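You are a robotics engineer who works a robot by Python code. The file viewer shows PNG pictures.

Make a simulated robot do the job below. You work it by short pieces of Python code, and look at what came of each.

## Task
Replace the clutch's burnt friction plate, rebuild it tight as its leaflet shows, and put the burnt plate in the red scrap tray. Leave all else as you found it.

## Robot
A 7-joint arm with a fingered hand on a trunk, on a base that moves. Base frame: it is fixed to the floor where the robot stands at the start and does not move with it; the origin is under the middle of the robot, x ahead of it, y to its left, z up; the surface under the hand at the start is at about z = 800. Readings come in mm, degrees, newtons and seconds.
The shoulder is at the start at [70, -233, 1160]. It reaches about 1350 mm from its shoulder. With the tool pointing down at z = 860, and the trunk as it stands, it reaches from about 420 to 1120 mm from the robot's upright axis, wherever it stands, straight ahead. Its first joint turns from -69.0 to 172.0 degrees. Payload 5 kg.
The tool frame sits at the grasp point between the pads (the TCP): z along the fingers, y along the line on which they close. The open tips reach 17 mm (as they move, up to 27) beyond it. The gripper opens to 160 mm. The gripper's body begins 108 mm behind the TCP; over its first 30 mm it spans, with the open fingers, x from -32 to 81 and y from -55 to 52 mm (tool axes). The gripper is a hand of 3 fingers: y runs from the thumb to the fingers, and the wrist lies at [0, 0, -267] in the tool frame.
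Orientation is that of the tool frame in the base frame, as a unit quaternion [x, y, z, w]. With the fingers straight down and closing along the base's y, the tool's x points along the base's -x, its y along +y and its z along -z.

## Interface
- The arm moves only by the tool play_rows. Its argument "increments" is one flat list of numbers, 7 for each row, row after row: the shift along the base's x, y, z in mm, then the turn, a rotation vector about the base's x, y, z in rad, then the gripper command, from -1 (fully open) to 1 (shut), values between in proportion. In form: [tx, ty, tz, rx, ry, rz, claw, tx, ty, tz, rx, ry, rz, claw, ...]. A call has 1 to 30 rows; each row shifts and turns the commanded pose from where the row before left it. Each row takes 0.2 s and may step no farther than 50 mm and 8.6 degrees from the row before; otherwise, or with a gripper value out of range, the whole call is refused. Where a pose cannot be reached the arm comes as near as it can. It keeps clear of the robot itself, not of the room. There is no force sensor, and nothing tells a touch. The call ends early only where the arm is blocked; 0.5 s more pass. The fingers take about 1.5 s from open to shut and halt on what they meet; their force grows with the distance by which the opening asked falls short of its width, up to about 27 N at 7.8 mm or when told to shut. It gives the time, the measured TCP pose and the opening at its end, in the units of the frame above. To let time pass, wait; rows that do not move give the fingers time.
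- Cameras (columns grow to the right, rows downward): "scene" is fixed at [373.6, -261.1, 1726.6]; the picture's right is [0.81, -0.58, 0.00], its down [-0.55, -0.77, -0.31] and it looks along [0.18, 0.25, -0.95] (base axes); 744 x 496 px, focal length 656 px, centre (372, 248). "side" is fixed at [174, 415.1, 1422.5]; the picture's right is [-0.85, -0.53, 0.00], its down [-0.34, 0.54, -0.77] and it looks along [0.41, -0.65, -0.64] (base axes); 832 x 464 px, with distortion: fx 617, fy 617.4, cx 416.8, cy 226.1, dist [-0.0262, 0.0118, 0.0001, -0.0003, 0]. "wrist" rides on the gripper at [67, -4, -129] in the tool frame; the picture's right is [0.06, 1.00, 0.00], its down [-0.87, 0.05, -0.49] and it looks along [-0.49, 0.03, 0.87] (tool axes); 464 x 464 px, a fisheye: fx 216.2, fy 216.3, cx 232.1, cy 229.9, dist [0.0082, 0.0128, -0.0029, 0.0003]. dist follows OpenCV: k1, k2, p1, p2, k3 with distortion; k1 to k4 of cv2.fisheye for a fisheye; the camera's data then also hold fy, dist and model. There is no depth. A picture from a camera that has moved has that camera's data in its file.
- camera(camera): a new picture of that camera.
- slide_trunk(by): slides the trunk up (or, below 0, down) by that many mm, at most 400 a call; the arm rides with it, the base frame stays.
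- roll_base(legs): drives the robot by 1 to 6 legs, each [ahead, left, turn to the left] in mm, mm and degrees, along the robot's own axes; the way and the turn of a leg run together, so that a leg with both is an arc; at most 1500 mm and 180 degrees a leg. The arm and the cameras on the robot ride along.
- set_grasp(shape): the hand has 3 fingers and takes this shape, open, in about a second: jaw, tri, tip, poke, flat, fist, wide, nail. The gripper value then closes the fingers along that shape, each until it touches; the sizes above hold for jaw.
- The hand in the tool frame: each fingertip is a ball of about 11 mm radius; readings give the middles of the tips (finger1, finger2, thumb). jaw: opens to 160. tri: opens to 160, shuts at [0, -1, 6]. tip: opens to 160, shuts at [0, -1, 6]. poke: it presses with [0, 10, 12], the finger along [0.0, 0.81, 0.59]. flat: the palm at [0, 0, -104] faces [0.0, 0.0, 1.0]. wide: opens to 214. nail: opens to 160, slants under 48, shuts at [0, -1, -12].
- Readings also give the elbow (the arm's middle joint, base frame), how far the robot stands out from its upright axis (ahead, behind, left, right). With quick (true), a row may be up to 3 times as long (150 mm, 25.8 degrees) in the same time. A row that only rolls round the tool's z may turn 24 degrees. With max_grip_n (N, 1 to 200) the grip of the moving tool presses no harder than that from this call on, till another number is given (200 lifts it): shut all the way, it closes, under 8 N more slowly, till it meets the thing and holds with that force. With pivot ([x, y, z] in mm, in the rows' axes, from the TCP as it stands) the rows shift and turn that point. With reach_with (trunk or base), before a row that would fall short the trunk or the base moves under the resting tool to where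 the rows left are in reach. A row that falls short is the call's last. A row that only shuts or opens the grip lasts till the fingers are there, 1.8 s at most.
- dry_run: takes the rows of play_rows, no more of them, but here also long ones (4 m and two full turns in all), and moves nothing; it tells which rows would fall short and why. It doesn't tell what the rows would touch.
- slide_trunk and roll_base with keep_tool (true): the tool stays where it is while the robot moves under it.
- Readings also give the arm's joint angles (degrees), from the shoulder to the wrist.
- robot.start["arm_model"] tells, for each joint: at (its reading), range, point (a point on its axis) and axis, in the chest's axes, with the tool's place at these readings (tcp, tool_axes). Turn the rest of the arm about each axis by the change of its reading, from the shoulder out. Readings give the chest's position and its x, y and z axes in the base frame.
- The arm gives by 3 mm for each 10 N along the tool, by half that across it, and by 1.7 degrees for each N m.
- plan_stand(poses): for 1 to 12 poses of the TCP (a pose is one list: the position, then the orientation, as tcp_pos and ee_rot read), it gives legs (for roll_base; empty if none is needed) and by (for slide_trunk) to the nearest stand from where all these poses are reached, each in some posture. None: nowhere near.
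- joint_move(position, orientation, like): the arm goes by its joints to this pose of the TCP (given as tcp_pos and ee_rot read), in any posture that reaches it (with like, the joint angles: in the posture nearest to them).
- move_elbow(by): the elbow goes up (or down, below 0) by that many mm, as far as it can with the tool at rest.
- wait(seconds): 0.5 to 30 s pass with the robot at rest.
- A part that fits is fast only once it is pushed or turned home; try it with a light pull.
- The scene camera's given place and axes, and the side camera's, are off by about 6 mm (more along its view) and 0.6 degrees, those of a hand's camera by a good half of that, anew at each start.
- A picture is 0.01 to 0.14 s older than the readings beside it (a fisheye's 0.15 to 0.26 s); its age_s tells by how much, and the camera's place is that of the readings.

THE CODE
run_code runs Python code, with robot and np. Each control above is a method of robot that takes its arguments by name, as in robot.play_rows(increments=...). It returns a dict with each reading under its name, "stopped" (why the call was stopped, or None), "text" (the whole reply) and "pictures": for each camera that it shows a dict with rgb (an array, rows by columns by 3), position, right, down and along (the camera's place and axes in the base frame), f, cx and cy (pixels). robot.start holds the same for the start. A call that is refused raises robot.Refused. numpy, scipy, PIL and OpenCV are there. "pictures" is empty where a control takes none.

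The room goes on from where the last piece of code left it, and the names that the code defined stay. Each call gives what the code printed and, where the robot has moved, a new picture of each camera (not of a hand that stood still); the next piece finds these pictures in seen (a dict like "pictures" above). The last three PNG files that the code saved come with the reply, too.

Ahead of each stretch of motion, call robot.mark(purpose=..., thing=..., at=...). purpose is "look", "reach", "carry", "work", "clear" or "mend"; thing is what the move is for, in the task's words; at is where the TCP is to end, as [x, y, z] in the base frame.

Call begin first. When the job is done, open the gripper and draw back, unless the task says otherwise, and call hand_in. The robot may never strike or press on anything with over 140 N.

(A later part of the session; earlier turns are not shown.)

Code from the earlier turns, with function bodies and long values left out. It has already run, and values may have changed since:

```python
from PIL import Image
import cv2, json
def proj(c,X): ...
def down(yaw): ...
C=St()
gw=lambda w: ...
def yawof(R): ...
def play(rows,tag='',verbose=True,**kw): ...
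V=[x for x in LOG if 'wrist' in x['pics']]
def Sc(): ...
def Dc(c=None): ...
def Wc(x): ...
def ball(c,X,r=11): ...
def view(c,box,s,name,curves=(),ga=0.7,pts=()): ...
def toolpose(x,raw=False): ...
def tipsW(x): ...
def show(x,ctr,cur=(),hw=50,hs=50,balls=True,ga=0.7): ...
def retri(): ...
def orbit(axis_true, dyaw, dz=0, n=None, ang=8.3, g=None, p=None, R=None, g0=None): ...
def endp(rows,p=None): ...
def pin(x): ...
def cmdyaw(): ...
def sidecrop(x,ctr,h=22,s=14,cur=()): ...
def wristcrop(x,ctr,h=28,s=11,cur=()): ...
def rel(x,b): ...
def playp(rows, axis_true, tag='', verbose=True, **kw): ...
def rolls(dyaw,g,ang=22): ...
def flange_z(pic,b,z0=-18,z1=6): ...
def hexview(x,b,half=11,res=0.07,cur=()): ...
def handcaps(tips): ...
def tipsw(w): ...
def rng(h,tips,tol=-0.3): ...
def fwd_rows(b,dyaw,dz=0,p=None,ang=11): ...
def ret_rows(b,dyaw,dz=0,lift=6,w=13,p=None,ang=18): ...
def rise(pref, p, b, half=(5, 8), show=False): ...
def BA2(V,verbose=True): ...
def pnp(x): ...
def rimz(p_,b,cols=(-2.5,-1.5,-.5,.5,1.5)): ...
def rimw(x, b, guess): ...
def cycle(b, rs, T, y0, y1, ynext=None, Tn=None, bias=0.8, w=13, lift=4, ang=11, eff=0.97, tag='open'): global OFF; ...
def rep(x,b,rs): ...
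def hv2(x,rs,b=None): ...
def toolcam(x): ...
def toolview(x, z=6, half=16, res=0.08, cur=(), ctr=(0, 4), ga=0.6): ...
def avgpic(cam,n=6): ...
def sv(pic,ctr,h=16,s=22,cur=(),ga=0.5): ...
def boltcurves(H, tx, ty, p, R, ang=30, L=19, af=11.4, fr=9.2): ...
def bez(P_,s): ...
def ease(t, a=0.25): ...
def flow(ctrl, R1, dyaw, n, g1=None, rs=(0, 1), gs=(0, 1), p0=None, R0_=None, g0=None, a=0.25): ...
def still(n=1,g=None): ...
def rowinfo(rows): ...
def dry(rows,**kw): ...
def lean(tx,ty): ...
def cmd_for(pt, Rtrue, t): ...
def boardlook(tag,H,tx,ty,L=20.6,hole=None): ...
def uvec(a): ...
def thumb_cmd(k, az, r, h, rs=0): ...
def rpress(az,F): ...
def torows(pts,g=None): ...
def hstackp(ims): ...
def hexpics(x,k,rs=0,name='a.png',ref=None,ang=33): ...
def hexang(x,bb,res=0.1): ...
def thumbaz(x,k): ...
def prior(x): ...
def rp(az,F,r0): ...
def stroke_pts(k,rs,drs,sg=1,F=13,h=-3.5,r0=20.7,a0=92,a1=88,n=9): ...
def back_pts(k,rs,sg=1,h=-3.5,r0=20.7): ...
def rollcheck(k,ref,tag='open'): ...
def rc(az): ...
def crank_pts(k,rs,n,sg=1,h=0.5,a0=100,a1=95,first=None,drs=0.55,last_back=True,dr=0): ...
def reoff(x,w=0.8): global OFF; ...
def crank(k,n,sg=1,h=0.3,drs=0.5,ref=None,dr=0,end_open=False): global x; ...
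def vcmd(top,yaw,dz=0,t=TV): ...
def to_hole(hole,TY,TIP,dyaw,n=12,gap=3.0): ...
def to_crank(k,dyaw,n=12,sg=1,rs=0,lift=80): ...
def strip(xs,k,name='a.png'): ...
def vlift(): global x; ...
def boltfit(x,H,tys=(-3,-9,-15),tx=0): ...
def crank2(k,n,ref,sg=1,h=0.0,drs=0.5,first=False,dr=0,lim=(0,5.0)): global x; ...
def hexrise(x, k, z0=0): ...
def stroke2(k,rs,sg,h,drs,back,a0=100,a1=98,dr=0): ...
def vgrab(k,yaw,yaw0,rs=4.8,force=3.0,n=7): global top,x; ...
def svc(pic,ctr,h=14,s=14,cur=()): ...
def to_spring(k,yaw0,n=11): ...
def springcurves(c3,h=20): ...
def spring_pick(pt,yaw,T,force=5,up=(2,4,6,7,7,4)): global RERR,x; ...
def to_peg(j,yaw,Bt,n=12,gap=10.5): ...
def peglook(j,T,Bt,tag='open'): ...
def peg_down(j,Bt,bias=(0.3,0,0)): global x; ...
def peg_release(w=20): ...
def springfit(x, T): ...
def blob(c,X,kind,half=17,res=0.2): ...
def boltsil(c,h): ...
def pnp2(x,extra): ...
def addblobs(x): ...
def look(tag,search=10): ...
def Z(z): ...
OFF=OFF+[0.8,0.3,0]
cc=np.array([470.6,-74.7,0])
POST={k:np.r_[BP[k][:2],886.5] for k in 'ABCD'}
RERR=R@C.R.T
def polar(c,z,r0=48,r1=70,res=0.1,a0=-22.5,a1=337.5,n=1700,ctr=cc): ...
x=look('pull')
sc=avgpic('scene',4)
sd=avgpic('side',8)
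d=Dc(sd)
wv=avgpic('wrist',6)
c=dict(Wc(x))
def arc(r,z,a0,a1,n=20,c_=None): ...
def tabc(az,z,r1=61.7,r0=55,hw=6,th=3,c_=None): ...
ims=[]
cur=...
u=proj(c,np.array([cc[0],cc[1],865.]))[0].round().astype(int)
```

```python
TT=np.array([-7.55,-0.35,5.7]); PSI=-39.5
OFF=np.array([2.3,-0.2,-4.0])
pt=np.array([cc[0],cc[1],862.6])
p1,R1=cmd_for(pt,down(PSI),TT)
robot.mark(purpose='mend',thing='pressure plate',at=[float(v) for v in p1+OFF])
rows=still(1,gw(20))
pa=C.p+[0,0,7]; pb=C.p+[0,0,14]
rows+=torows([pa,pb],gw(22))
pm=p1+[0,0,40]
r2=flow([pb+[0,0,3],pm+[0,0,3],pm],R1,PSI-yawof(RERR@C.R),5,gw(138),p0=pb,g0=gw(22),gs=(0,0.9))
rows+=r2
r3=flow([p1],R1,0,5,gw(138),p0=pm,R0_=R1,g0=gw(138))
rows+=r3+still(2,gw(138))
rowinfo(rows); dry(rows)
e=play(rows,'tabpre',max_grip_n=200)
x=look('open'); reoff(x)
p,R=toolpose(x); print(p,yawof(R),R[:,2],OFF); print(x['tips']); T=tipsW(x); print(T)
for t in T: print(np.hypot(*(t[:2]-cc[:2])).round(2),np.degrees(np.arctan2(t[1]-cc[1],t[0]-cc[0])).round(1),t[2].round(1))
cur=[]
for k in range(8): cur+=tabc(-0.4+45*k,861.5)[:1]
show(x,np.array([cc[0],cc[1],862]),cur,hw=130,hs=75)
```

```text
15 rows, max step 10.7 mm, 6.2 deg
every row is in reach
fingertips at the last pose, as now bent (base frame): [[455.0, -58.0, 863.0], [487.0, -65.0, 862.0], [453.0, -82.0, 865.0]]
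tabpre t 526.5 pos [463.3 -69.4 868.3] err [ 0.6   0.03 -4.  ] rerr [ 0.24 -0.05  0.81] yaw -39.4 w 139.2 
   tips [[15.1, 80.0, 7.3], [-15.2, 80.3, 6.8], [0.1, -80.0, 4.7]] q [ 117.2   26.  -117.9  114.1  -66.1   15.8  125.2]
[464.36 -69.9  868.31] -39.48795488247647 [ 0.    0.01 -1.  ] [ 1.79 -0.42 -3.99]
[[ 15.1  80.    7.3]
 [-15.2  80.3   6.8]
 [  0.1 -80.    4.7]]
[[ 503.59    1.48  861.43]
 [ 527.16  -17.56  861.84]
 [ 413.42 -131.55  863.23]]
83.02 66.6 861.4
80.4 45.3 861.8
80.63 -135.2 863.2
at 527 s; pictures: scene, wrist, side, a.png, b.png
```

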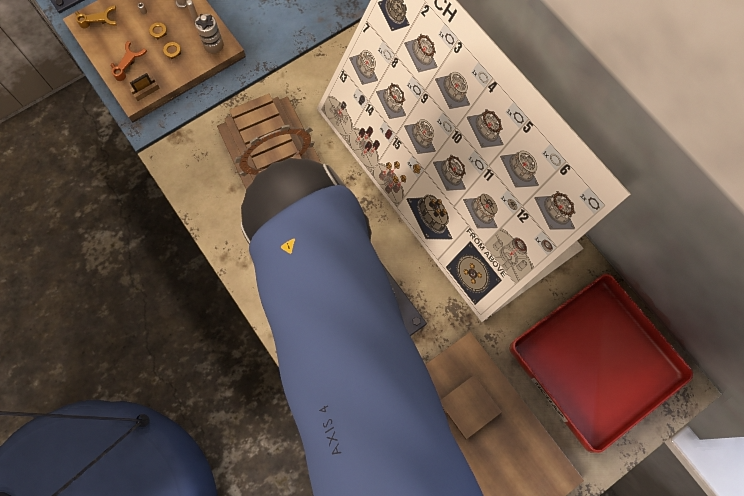

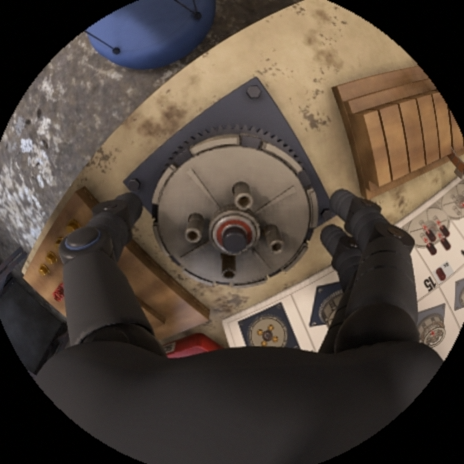

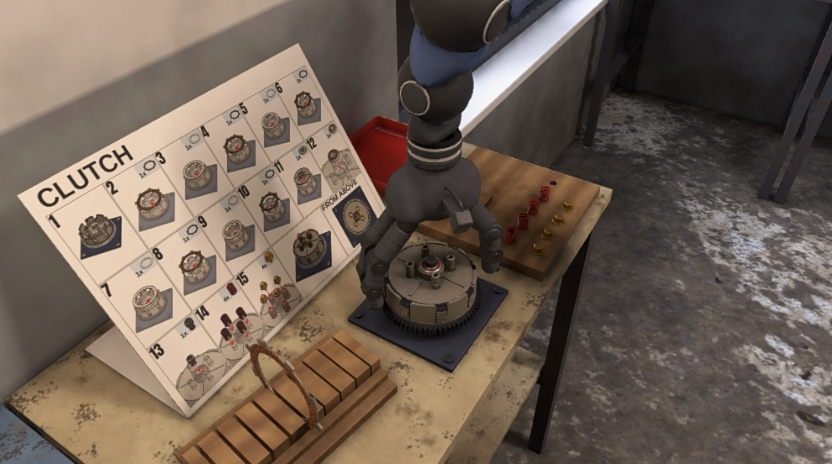

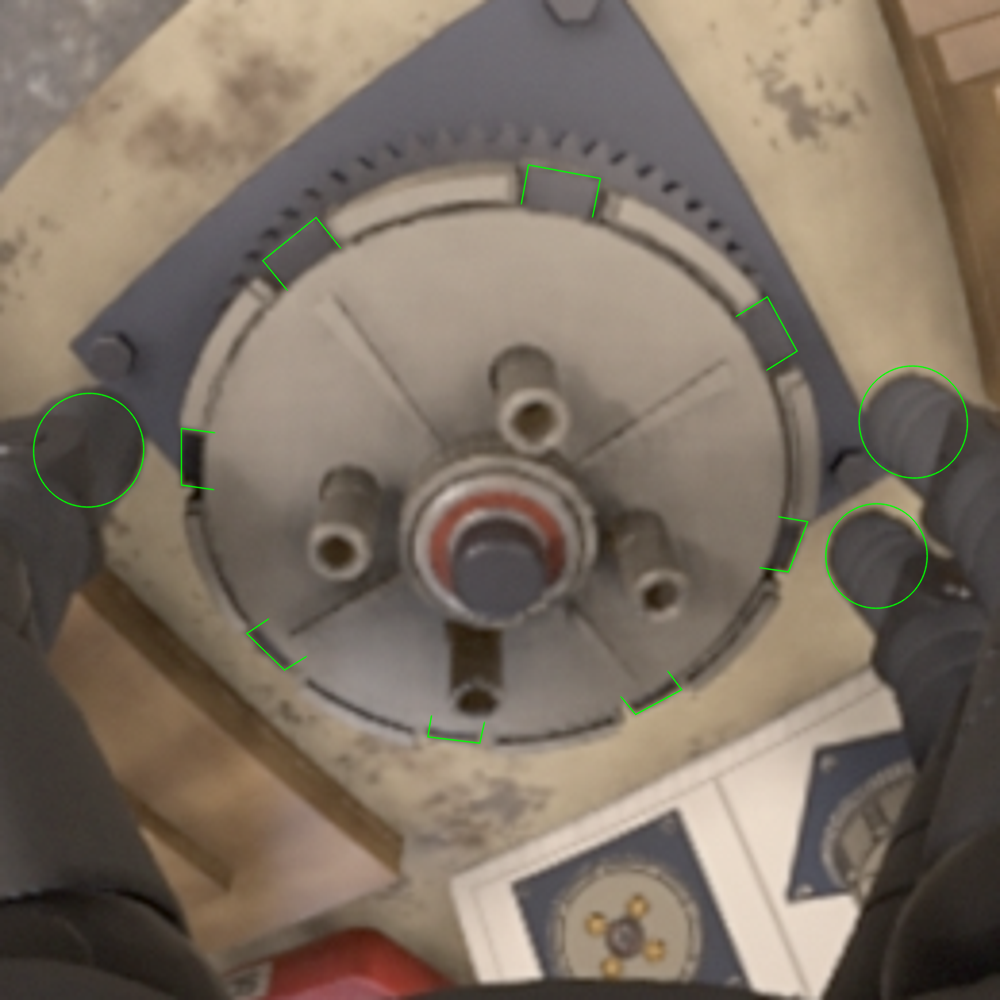

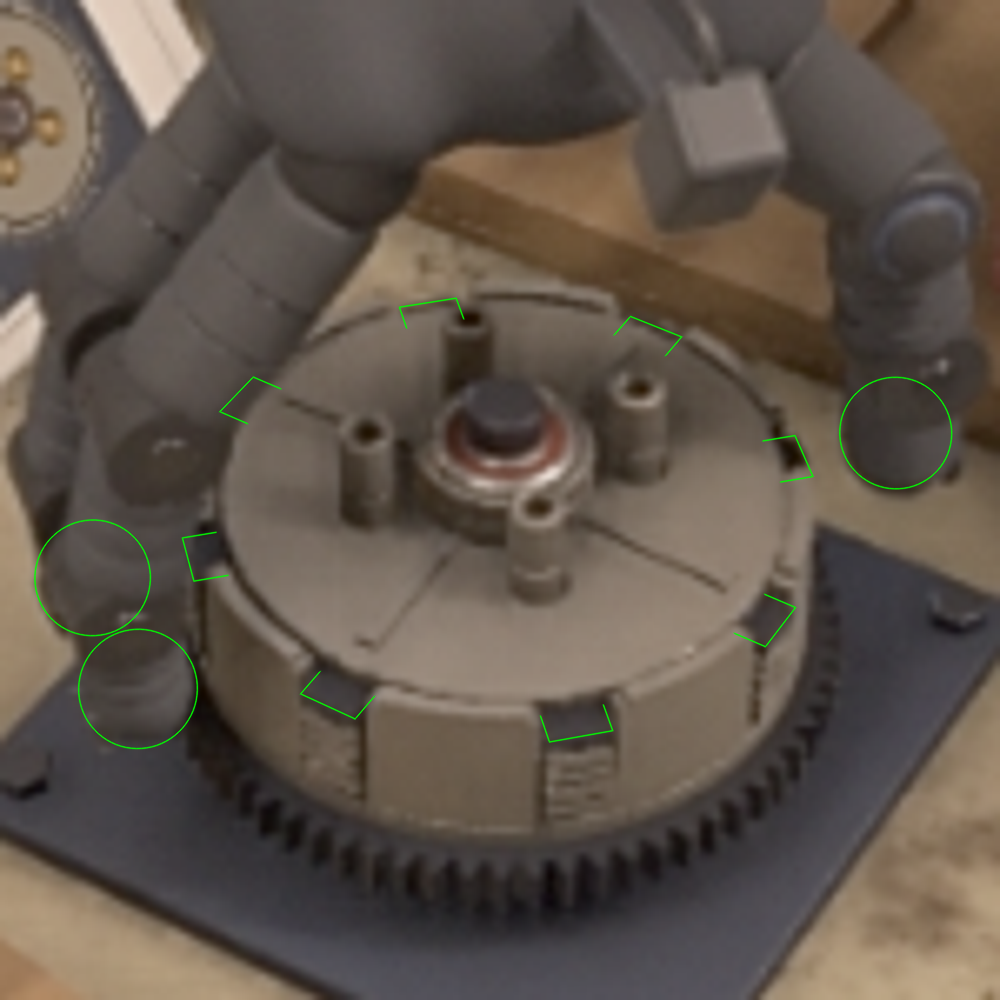

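```python
def tipsrep(x):
    p,R=toolpose(x); T=tipsW(x); print('tcp',p.round(2),'yaw %.1f'%yawof(R),'ztool',R[:,2].round(3),'OFF',(p-C.p).round(2),'tips',x['tips'].round(1).tolist())
    for n,t in zip(('f1','f2','th'),T): print('  ',n,'r %.2f az %.1f z %.1f'%(np.hypot(*(t[:2]-cc[:2])),np.degrees(np.arctan2(t[1]-cc[1],t[0]-cc[0])),t[2]))
p1,R1=cmd_for(np.array([cc[0],cc[1],862.2]),down(PSI-0.2),TT)
robot.mark(purpose='reach',thing='burnt friction plate',at=[float(v) for v in p1+OFF])
rows=flow([p1],R1,0,1,gw(127))+still(1,gw(115))+still(2,gw(115))
e=play(rows,'tabpinch',max_grip_n=14)
x=look('pull'); tipsrep(x); xA=x
show(x,np.array([cc[0],cc[1],862]),cur,hw=130,hs=75)
```

```text
tabpinch t 528.7 pos [465.5 -68.9 872.9] err [2.28 0.29 1.01] rerr [-0.37  0.3   0.76] yaw -39.6 w 106.5 
   tips [[14.5, 63.5, 7.7], [-15.2, 64.4, 6.2], [0.1, -65.8, 3.6]] q [ 117.5   25.6 -117.8  113.6  -66.6   16.6  125.1]
tcp [465.52 -69.54 874.6 ] yaw -39.6 ztool [-0. -0. -1.] OFF [ 2.3  -0.35  2.71] tips [[14.5, 63.5, 7.7], [-15.2, 64.4, 6.2], [0.1, -65.8, 3.6]]
   f1 r 67.77 az 69.0 z 866.7
   f2 r 65.60 az 43.4 z 868.2
   th r 65.49 az -136.1 z 871.2
at 529 s; pictures: scene, wrist, side, a.png, b.png
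```

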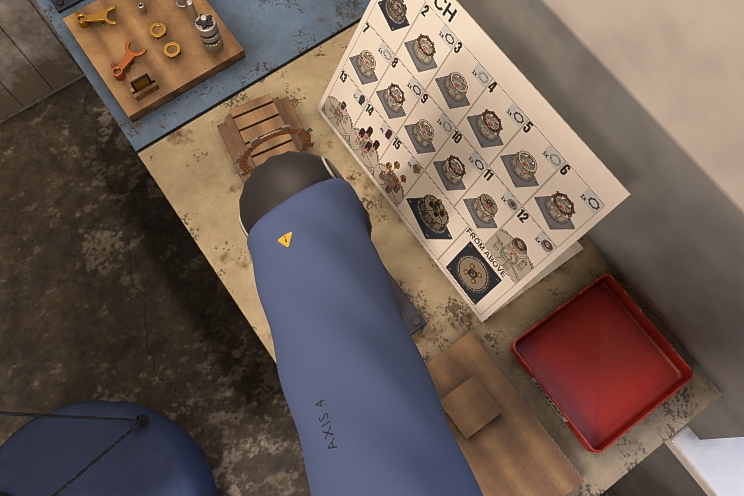

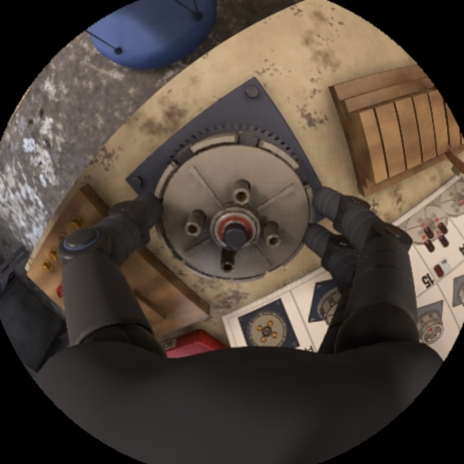

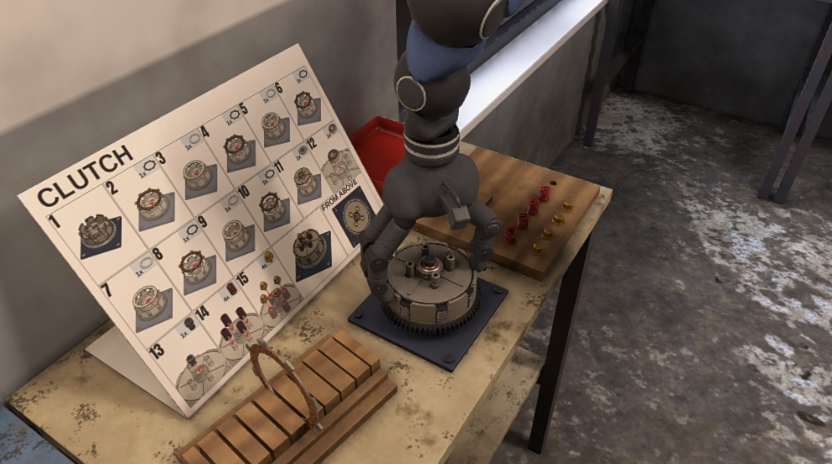

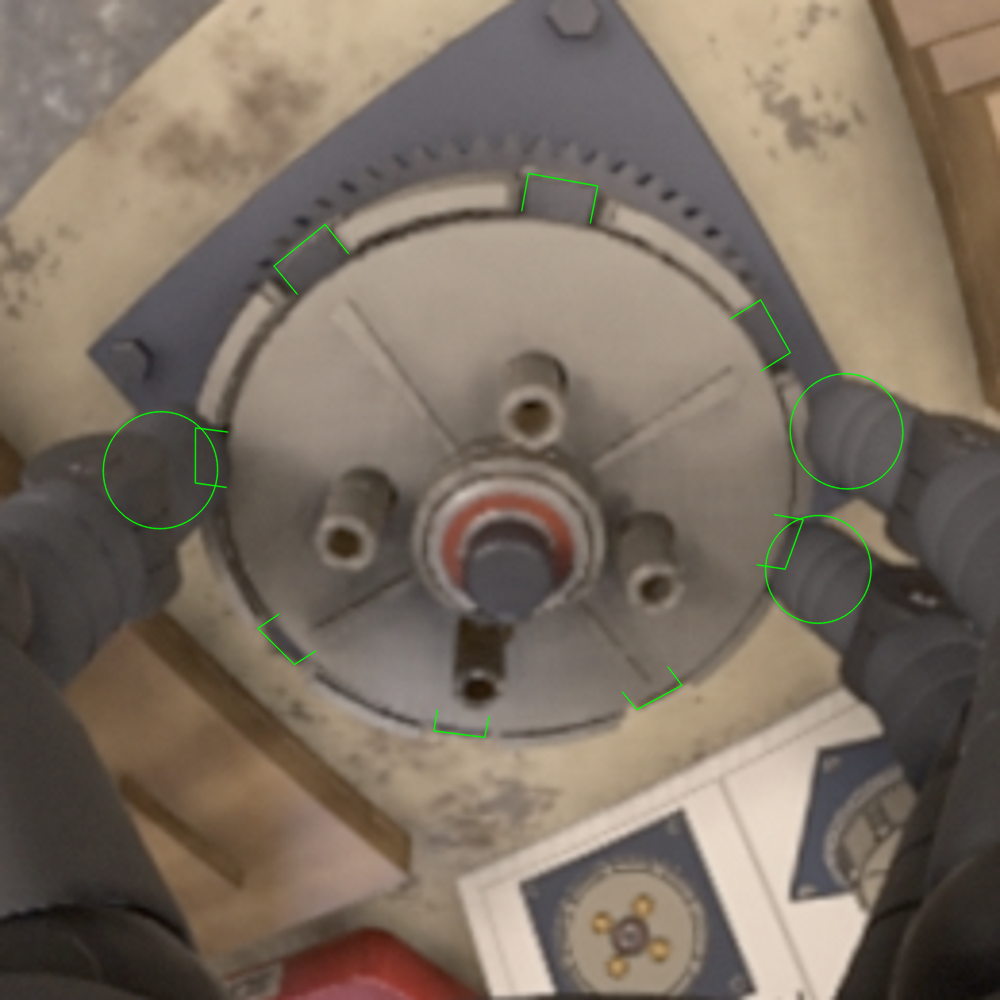

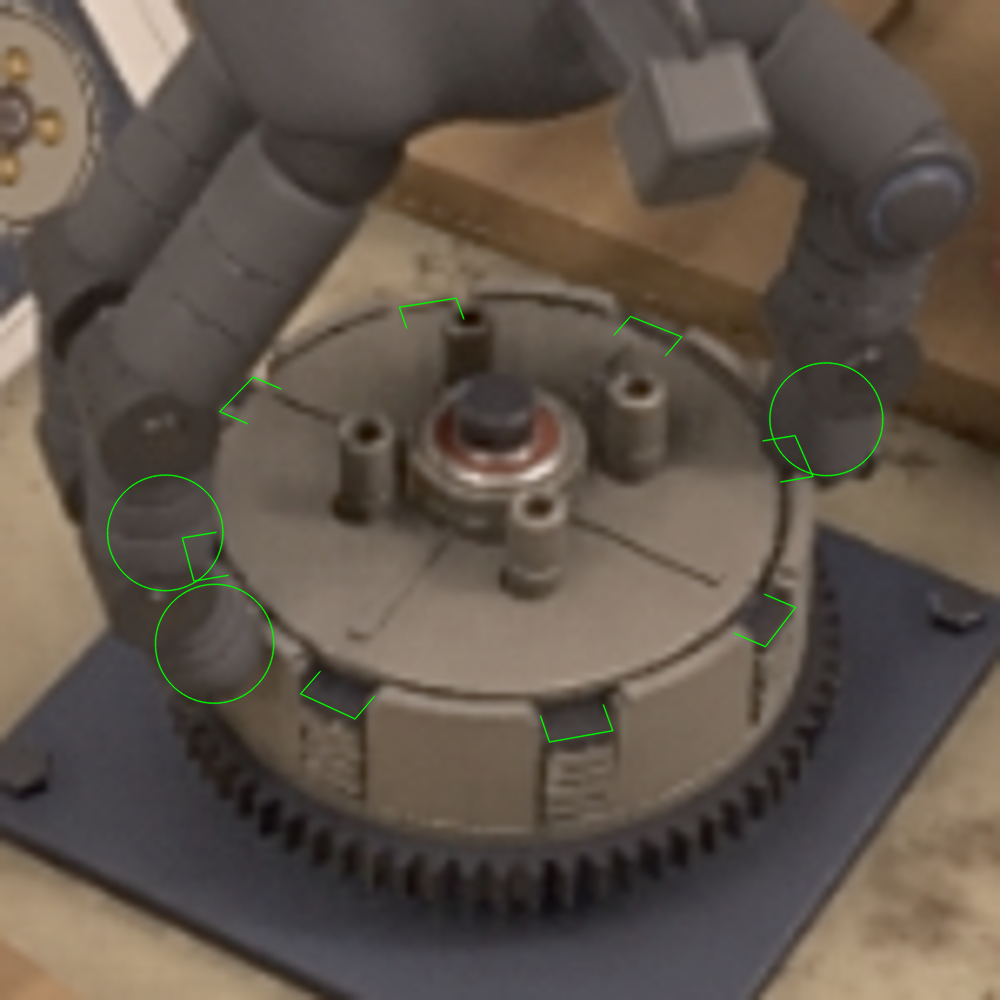

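```python
robot.mark(purpose='mend',thing='burnt friction plate',at=[float(v) for v in C.p+OFF])
e=play(still(1,gw(130))+still(2,gw(130)),'tabopen')
x=look('open'); tipsrep(x); reoff(x); xB=x
sd2=avgpic('side',8)
ims=[]
for az in (89.6,134.6,179.6,224.6):
    ctr=np.array([cc[0],cc[1],857.])+60*uvec(az)
    cur_=tabc(az,861.5)
    ims.append(np.vstack([sv(sd,ctr,14,14,cur_,0.6),sv(sd2,ctr,14,14,cur_,0.6),sv(sd2,ctr,14,14,(),0.6)]))
Image.fromarray(np.hstack(ims)).save('c.png')
wv=avgpic('wrist',6); c=dict(Wc(x)); c['rgb']=wv['rgb']
u=proj(c,np.array([cc[0],cc[1],865.]))[0].round().astype(int)
view(c,(u[0]-125,u[1]-95,u[0]+125,u[1]+65),6,'b.png',cur+[ball(c,t) for t in tipsW(x)],0.6)
```

```text
tabopen t 530.4 pos [464.7 -69.1 866.7] err [ 1.48  0.09 -5.19] rerr [0.06 0.14 0.87] yaw -39.5 w 129.0 
   tips [[15.2, 74.2, 6.9], [-14.7, 76.3, 5.6], [0.8, -77.1, 5.0]] q [ 117.1   25.9 -117.9  113.9  -66.2   15.9  125.3]
tcp [465.16 -69.58 867.62] yaw -39.7 ztool [-0.    0.01 -1.  ] OFF [ 1.94 -0.39 -4.28] tips [[15.2, 74.2, 6.9], [-14.7, 76.3, 5.6], [0.8, -77.1, 5.0]]
   f1 r 78.06 az 67.2 z 861.1
   f2 r 77.13 az 44.9 z 862.3
   th r 77.06 az -135.8 z 862.3
at 530 s; pictures: scene, wrist, side, c.png, b.png
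```

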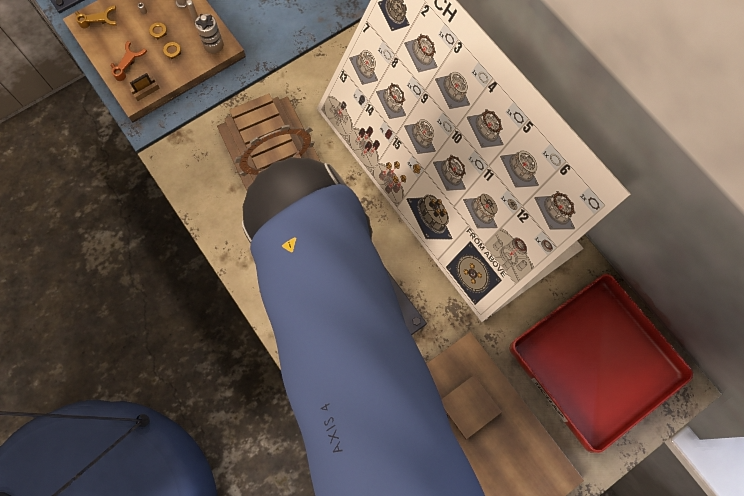

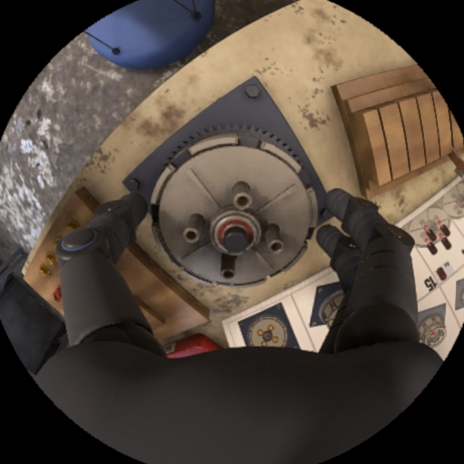

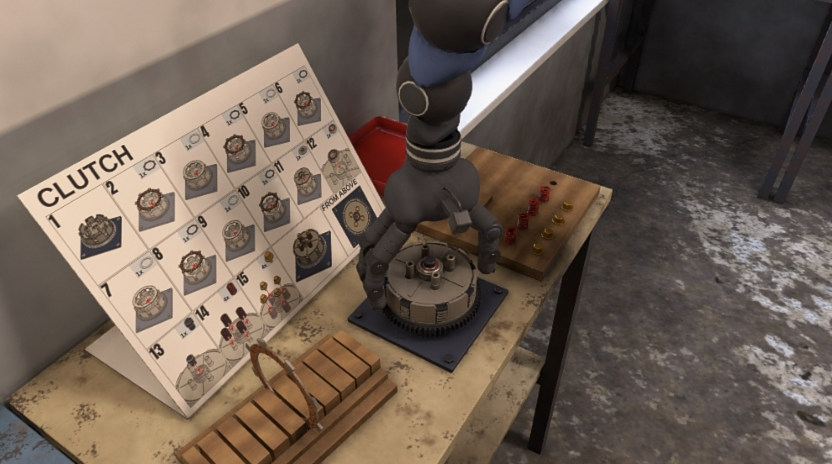

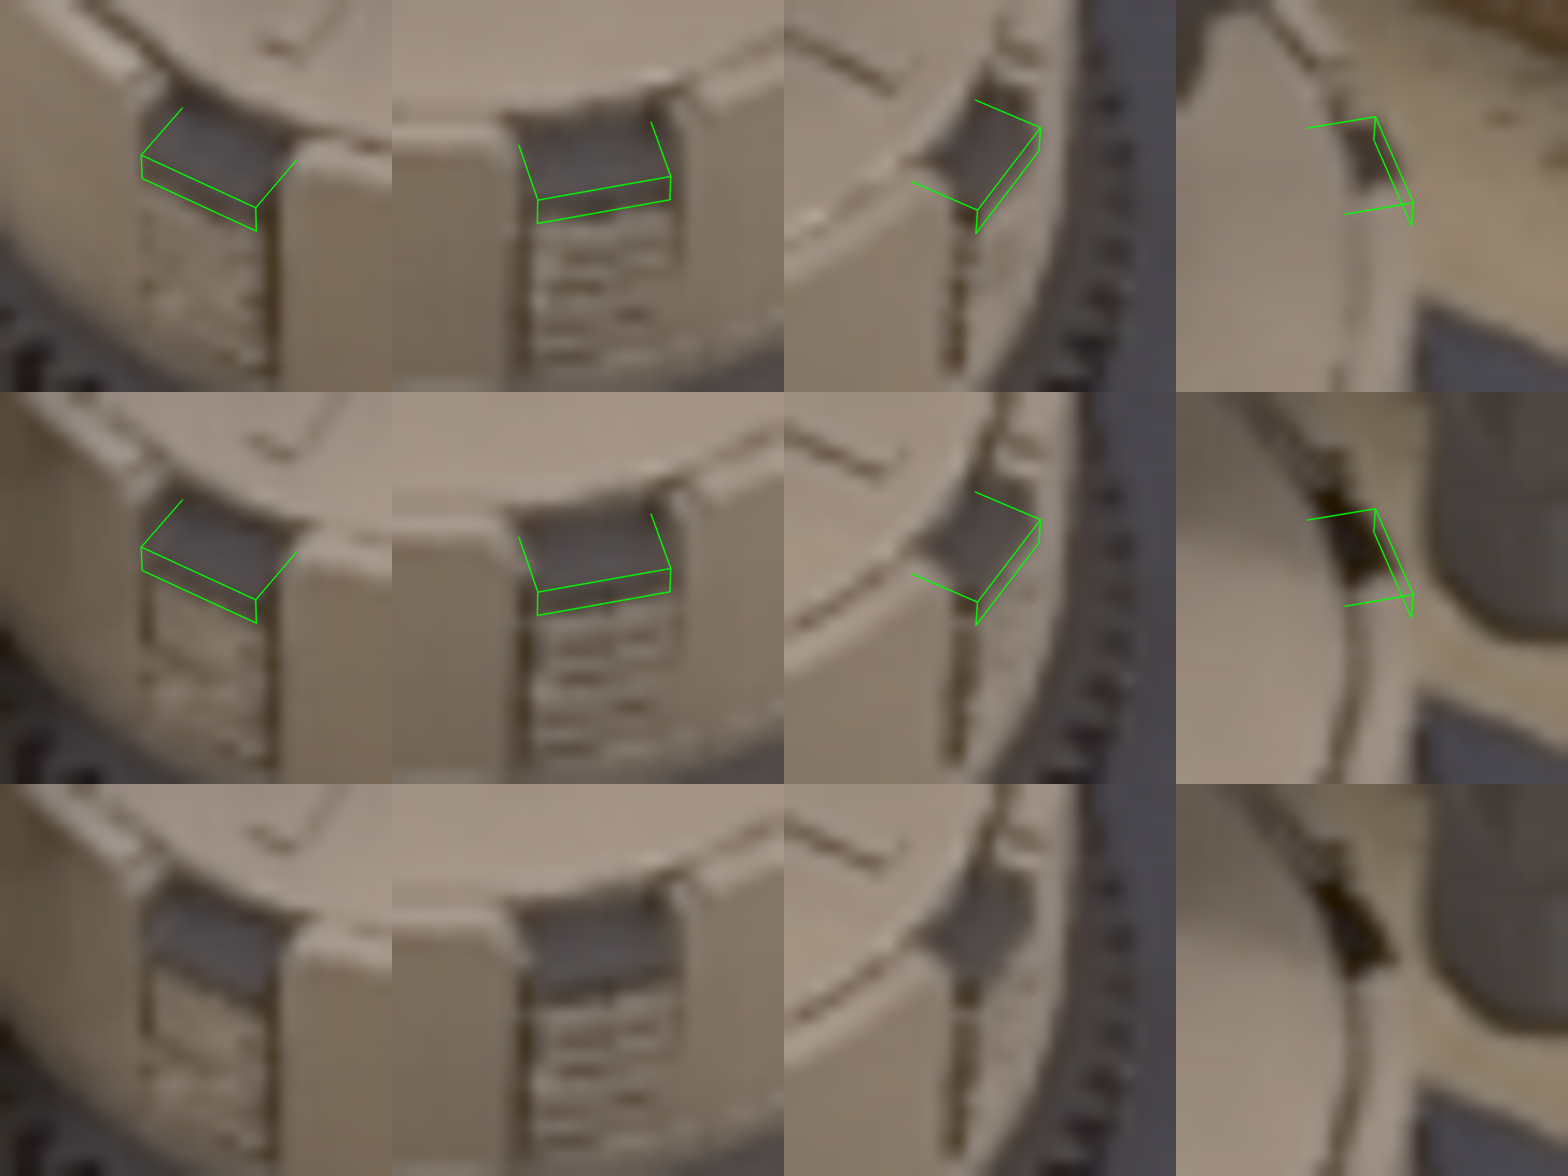

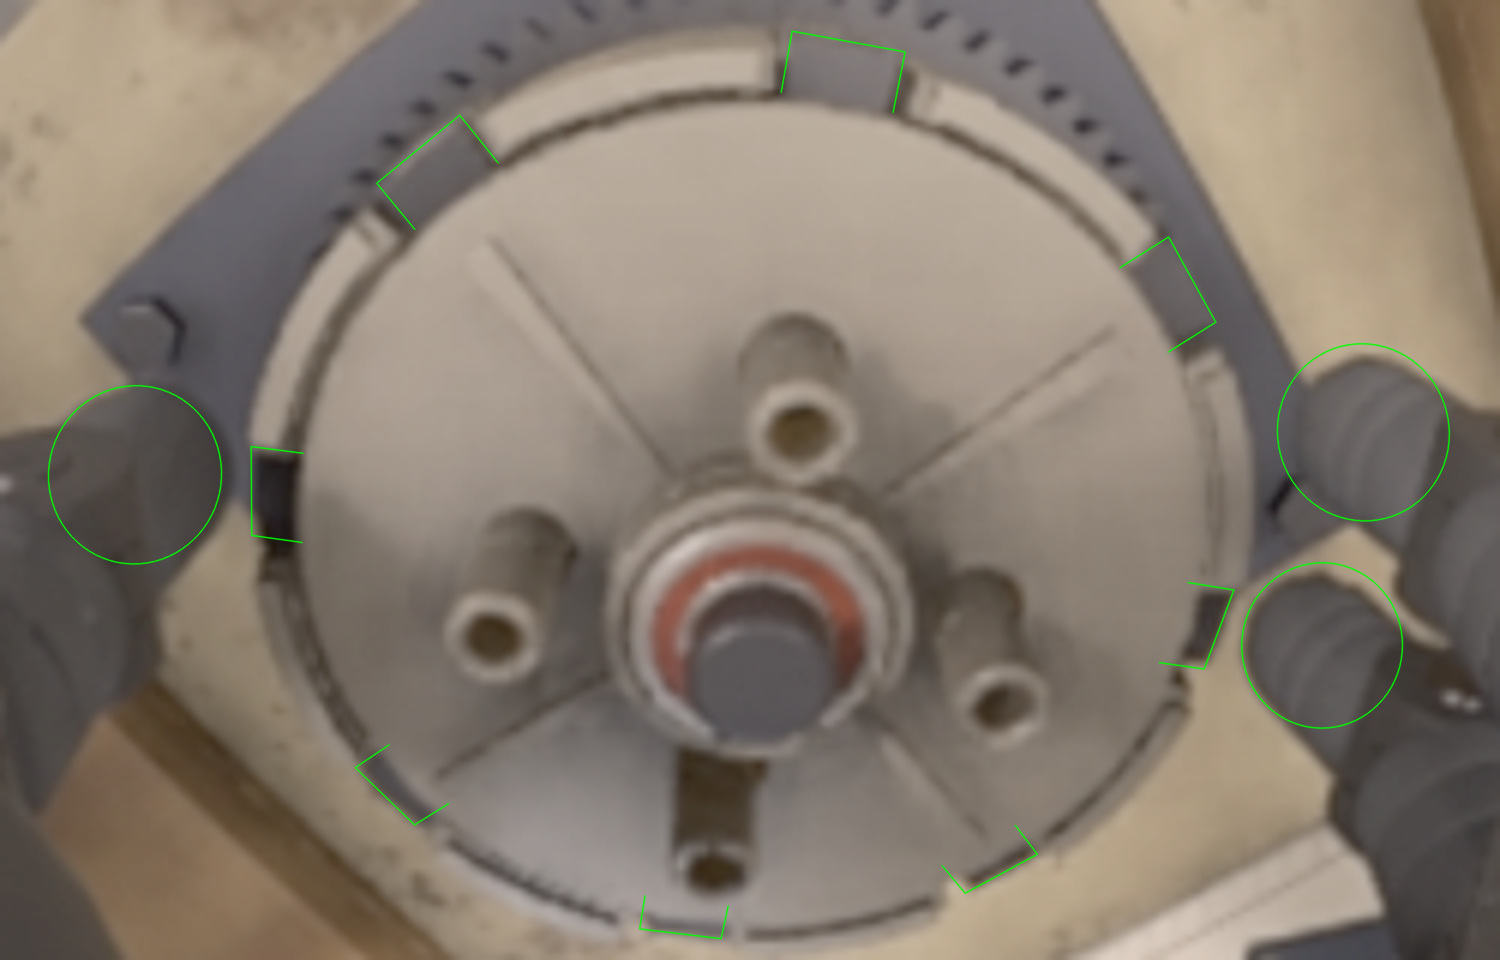

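```python
p1,R1=cmd_for(np.array([cc[0],cc[1],860.0]),down(PSI),TT)
print(p1-C.p)
robot.mark(purpose='reach',thing='burnt friction plate',at=[float(v) for v in p1+OFF])
rows=flow([p1],R1,0,1,gw(130))+still(1,gw(115))+still(1,gw(115))
e=play(rows,'tabpinch2',max_grip_n=6)
x=look('pull'); tipsrep(x); xC=x
show(x,np.array([cc[0],cc[1],862]),cur,hw=130,hs=75)
```

```text
[-0.13 -0.04 -1.97]
tabpinch2 t 531.7 pos [465.1 -69.6 866.3] err [ 2.01 -0.37 -3.62] rerr [0.06 0.14 0.56] yaw -39.6 w 116.0 
   tips [[14.4, 66.5, 5.0], [-14.7, 68.5, 5.3], [0.0, -71.5, 4.8]] q [ 117.1   25.9 -117.9  113.9  -66.2   15.8  125.3]
tcp [465.29 -69.94 867.5 ] yaw -39.7 ztool [-0.    0.01 -1.  ] OFF [ 2.2  -0.71 -2.42] tips [[14.4, 66.5, 5.0], [-14.7, 68.5, 5.3], [0.0, -71.5, 4.8]]
   f1 r 70.17 az 68.1 z 862.8
   f2 r 69.19 az 44.0 z 862.4
   th r 71.58 az -135.5 z 862.4
at 532 s; pictures: scene, wrist, side, a.png, b.png
```

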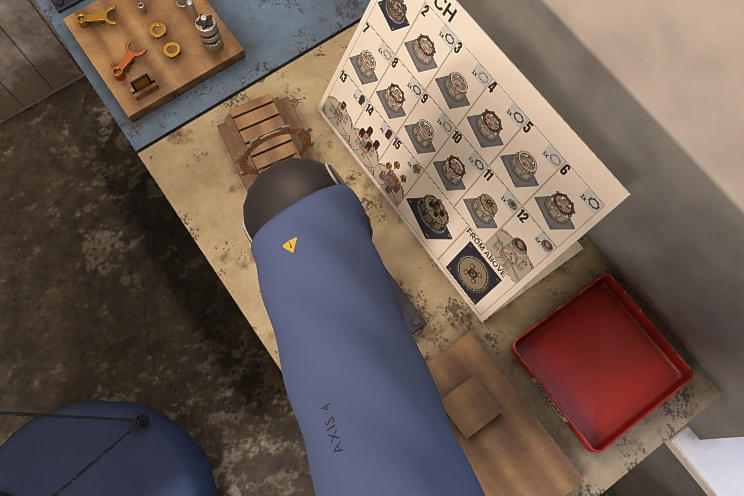

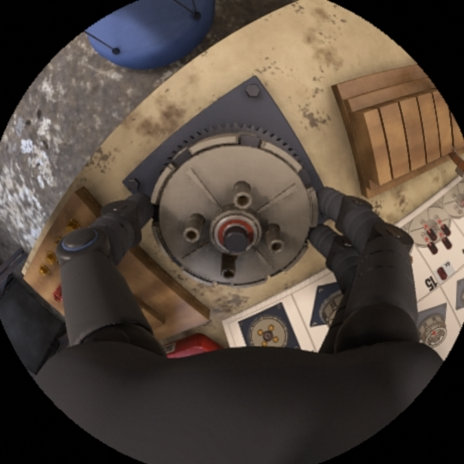

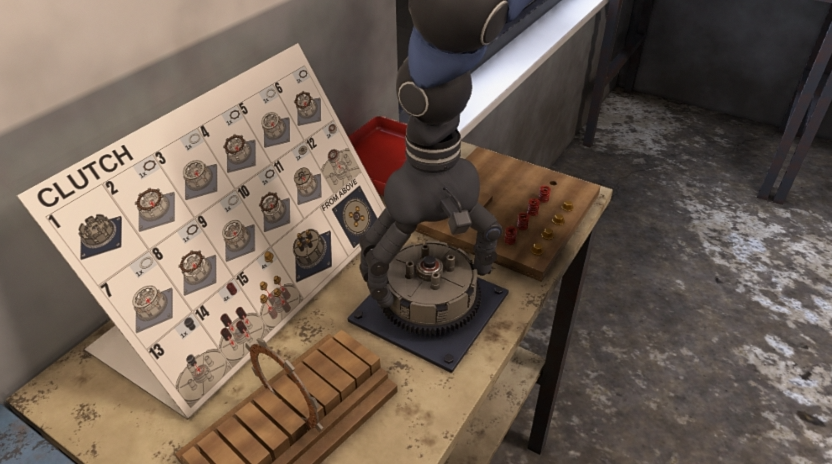

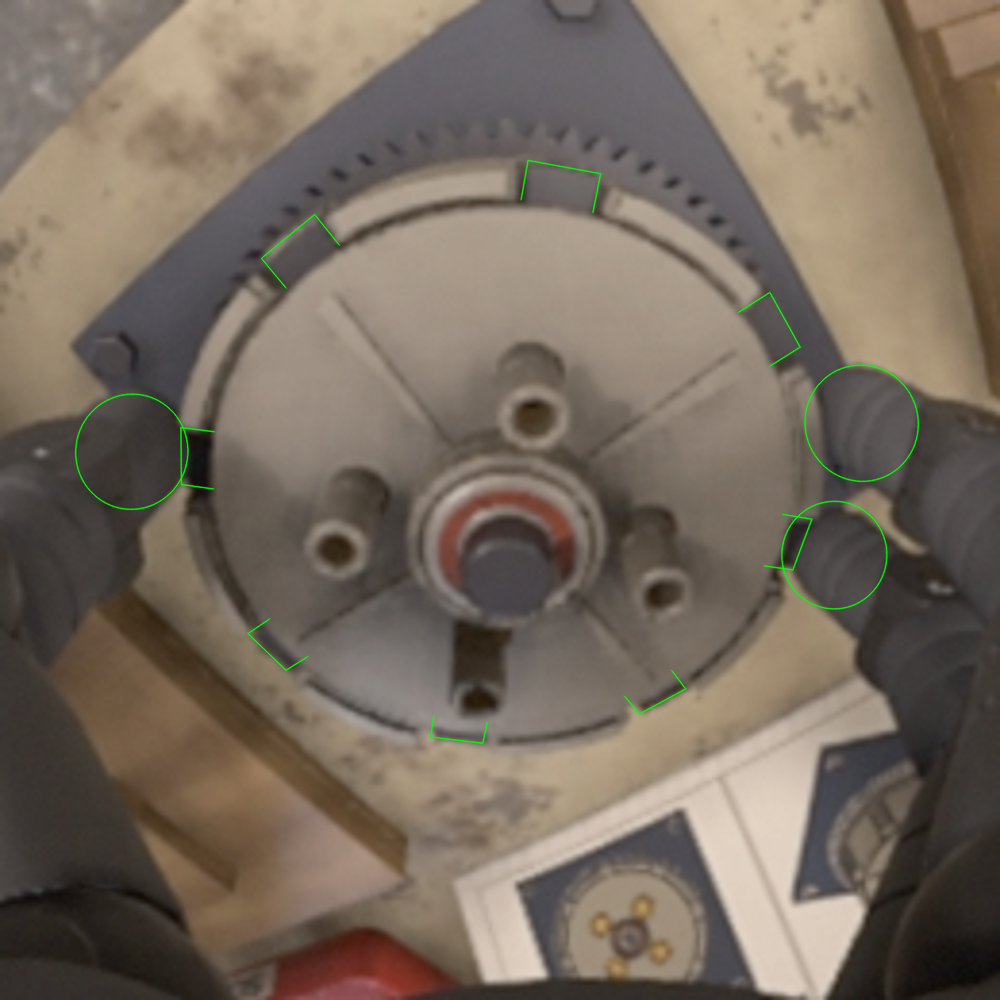

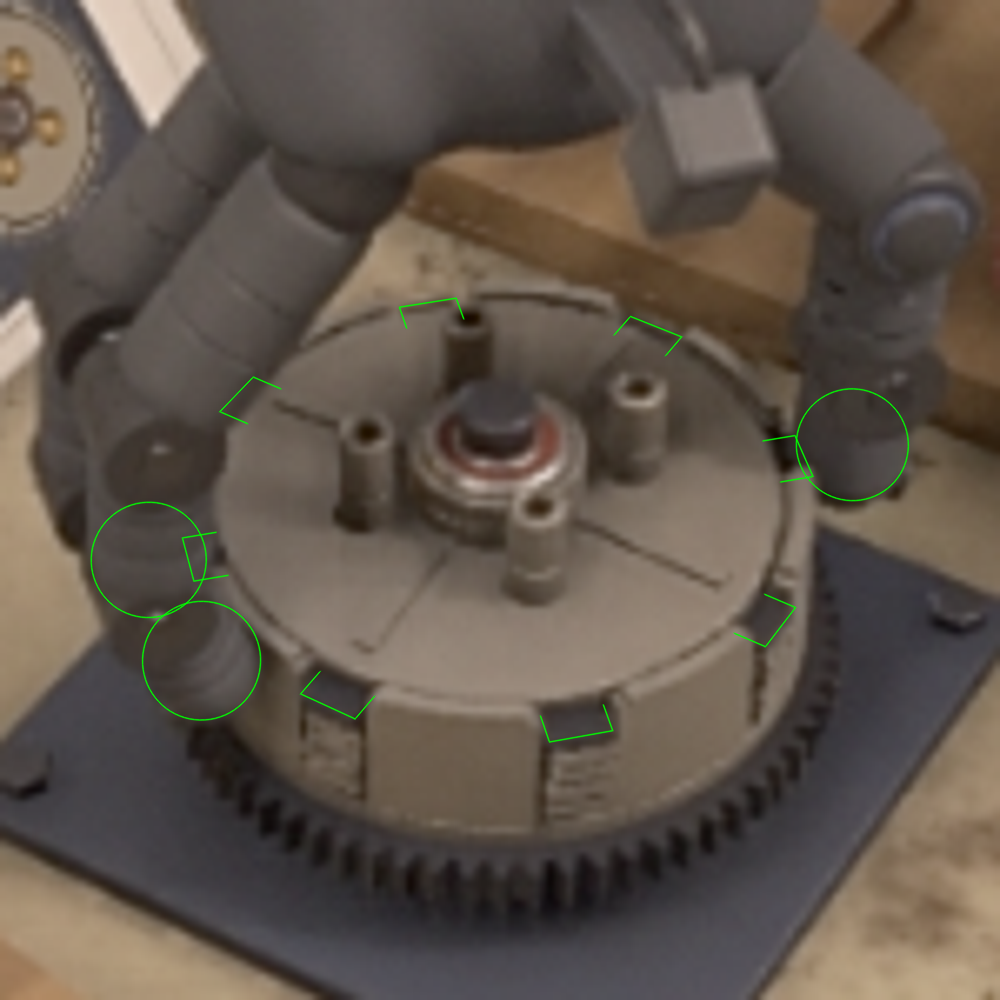

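```python
def shiftof(a,b,box):
    A=cv2.cvtColor(a,cv2.COLOR_RGB2GRAY).astype(np.float32); B=cv2.cvtColor(b,cv2.COLOR_RGB2GRAY).astype(np.float32)
    x0,y0,x1,y1=box; T=A[y0:y1,x0:x1]; S=B[y0-12:y1+12,x0-12:x1+12]
    r=cv2.matchTemplate(S,T,cv2.TM_CCOEFF_NORMED); j,i=np.unravel_index(r.argmax(),r.shape)
    W=np.array([[1,0,x0+i-12],[0,1,y0+j-12]],np.float32)
    try: cc_,W=cv2.findTransformECC(T,B,W,cv2.MOTION_TRANSLATION,(3,60,1e-5),None,1)
    except Exception as ex: cc_=0
    return np.array([W[0,2]-x0,W[1,2]-y0]),cc_
x0_=V[-4]
sd3=avgpic('side',8)
for nm,xx in (('pre',V[-4]),('pinch1',xA),('open',xB),('pinch2',xC)):
    print(nm,xx['cp'].round(2),xx['pos'],toolpose(xx)[0].round(2),'cam box',shiftof(x0_['pics']['side']['rgb'],xx['pics']['side']['rgb'],(452,205,470,226))[0].round(2),'cuff',shiftof(x0_['pics']['side']['rgb'],xx['pics']['side']['rgb'],(412,140,456,165))[0].round(2),'pusher',shiftof(x0_['pics']['side']['rgb'],xx['pics']['side']['rgb'],(422,257,440,272))[0].round(2))
d=Dc(sd3); P=np.array([465,-70,1000.]); print(proj(d,P+[0,0,1])-proj(d,P))
P=np.array([465,-70,880.]); print(proj(d,P+[0,0,1])-proj(d,P))
ims=[]
for az in (89.6,134.6,179.6,224.6):
    ctr=np.array([cc[0],cc[1],857.])+60*uvec(az)
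    ims.append(np.vstack([sv(sd2,ctr,14,14,(),0.6),sv(sd3,ctr,14,14,(),0.6)]))
Image.fromarray(np.hstack(ims)).save('c.png')
view(Dc(sd3),(240,330,335,440),9,'b.png',(),0.8)
```

```text
pre [462.7  -69.43 872.3 ] [463.3 -69.4 868.3] [464.36 -69.9  868.31] cam box [0. 0.] cuff [0. 0.] pusher [0. 0.]
pinch1 [463.22 -69.19 871.89] [465.5 -68.9 872.9] [465.52 -69.54 874.6 ] cam box [-2.56 -3.72] cuff [-2.91 -4.02] pusher [-1.31 -0.66]
open [463.22 -69.19 871.89] [464.7 -69.1 866.7] [465.16 -69.58 867.62] cam box [-1.35  0.44] cuff [-1.13  0.48] pusher [-0.99  0.27]
pinch2 [463.09 -69.23 869.92] [465.1 -69.6 866.3] [465.29 -69.94 867.5 ] cam box [-1.54  0.77] cuff [-1.33  0.86] pusher [-1.02  0.3 ]
[[ 0.01 -0.7 ]]
[[ 0.01 -0.57]]
at 532 s; pictures: c.png, b.png
```

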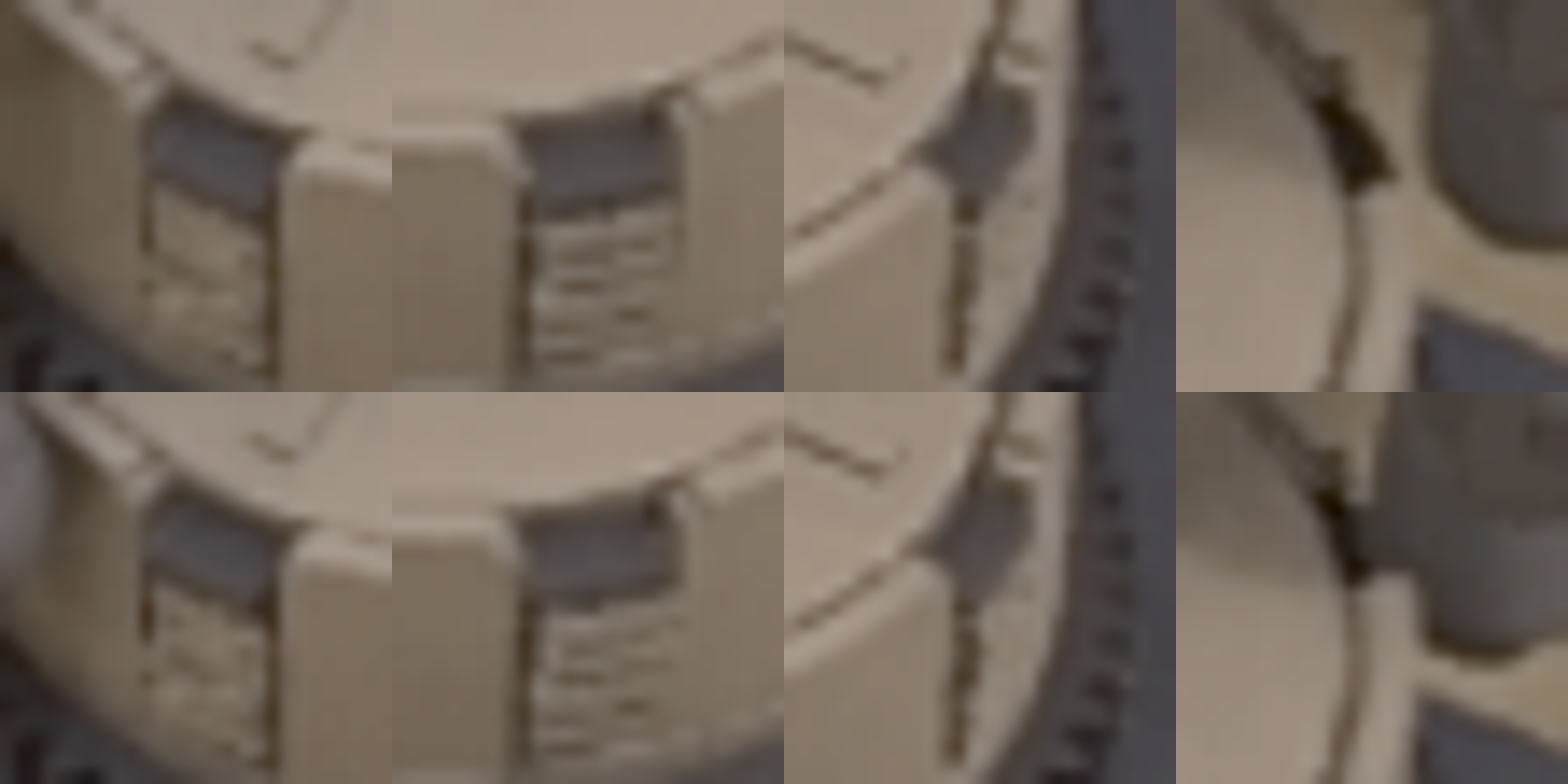

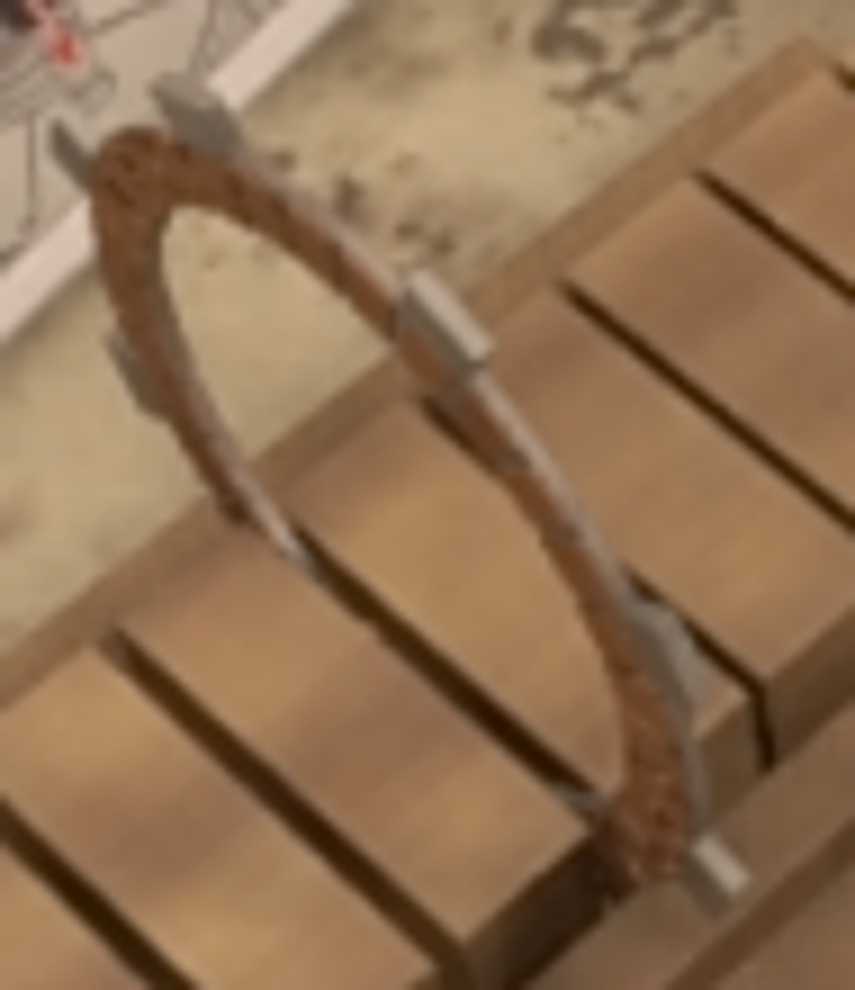

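```python
robot.mark(purpose='work',thing='pressure plate',at=[float(v) for v in C.p+OFF+[0,0,5]])
rows=torows([C.p+[0,0,1.5],C.p+[0,0,3.5],C.p+[0,0,5.5]])+still(2)
e=play(rows,'tablift')
x=look('pull'); tipsrep(x); xD=x
sd4=avgpic('side',8)
xx=x; print('cuff',shiftof(x0_['pics']['side']['rgb'],xx['pics']['side']['rgb'],(412,140,456,165))[0].round(2),'pusher',shiftof(x0_['pics']['side']['rgb'],xx['pics']['side']['rgb'],(422,257,440,272))[0].round(2))
ims=[]
for az in (89.6,134.6,179.6,224.6):
    ctr=np.array([cc[0],cc[1],860.])+60*uvec(az)
    ims.append(np.vstack([sv(sd3,ctr,14,14,(),0.6),sv(sd4,ctr,14,14,(),0.6)]))
Image.fromarray(np.hstack(ims)).save('c.png')
show(x,np.array([cc[0],cc[1],862]),(),hw=130,hs=75,balls=False)
```

```text
tablift t 532.9 pos [465.9 -68.8 874.5] err [ 2.81  0.43 -0.92] rerr [-0.04  0.18  0.56] yaw -39.6 w 111.9 
   tips [[15.2, 64.5, 6.4], [-14.7, 67.7, 6.2], [0.3, -69.9, 4.2]] q [ 117.5   25.8 -117.6  113.7  -66.6   16.4  125.2]
tcp [466.03 -69.75 874.18] yaw -39.8 ztool [-0.  0. -1.] OFF [ 2.94 -0.52 -1.24] tips [[15.2, 64.5, 6.4], [-14.7, 67.7, 6.2], [0.3, -69.9, 4.2]]
   f1 r 68.96 az 68.7 z 867.9
   f2 r 69.06 az 43.6 z 868.1
   th r 69.37 az -135.6 z 869.9
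cuff [-2.03 -4.77] pusher [-0.99  0.28]
at 533 s; pictures: scene, wrist, side, c.png, a.png, b.png
```

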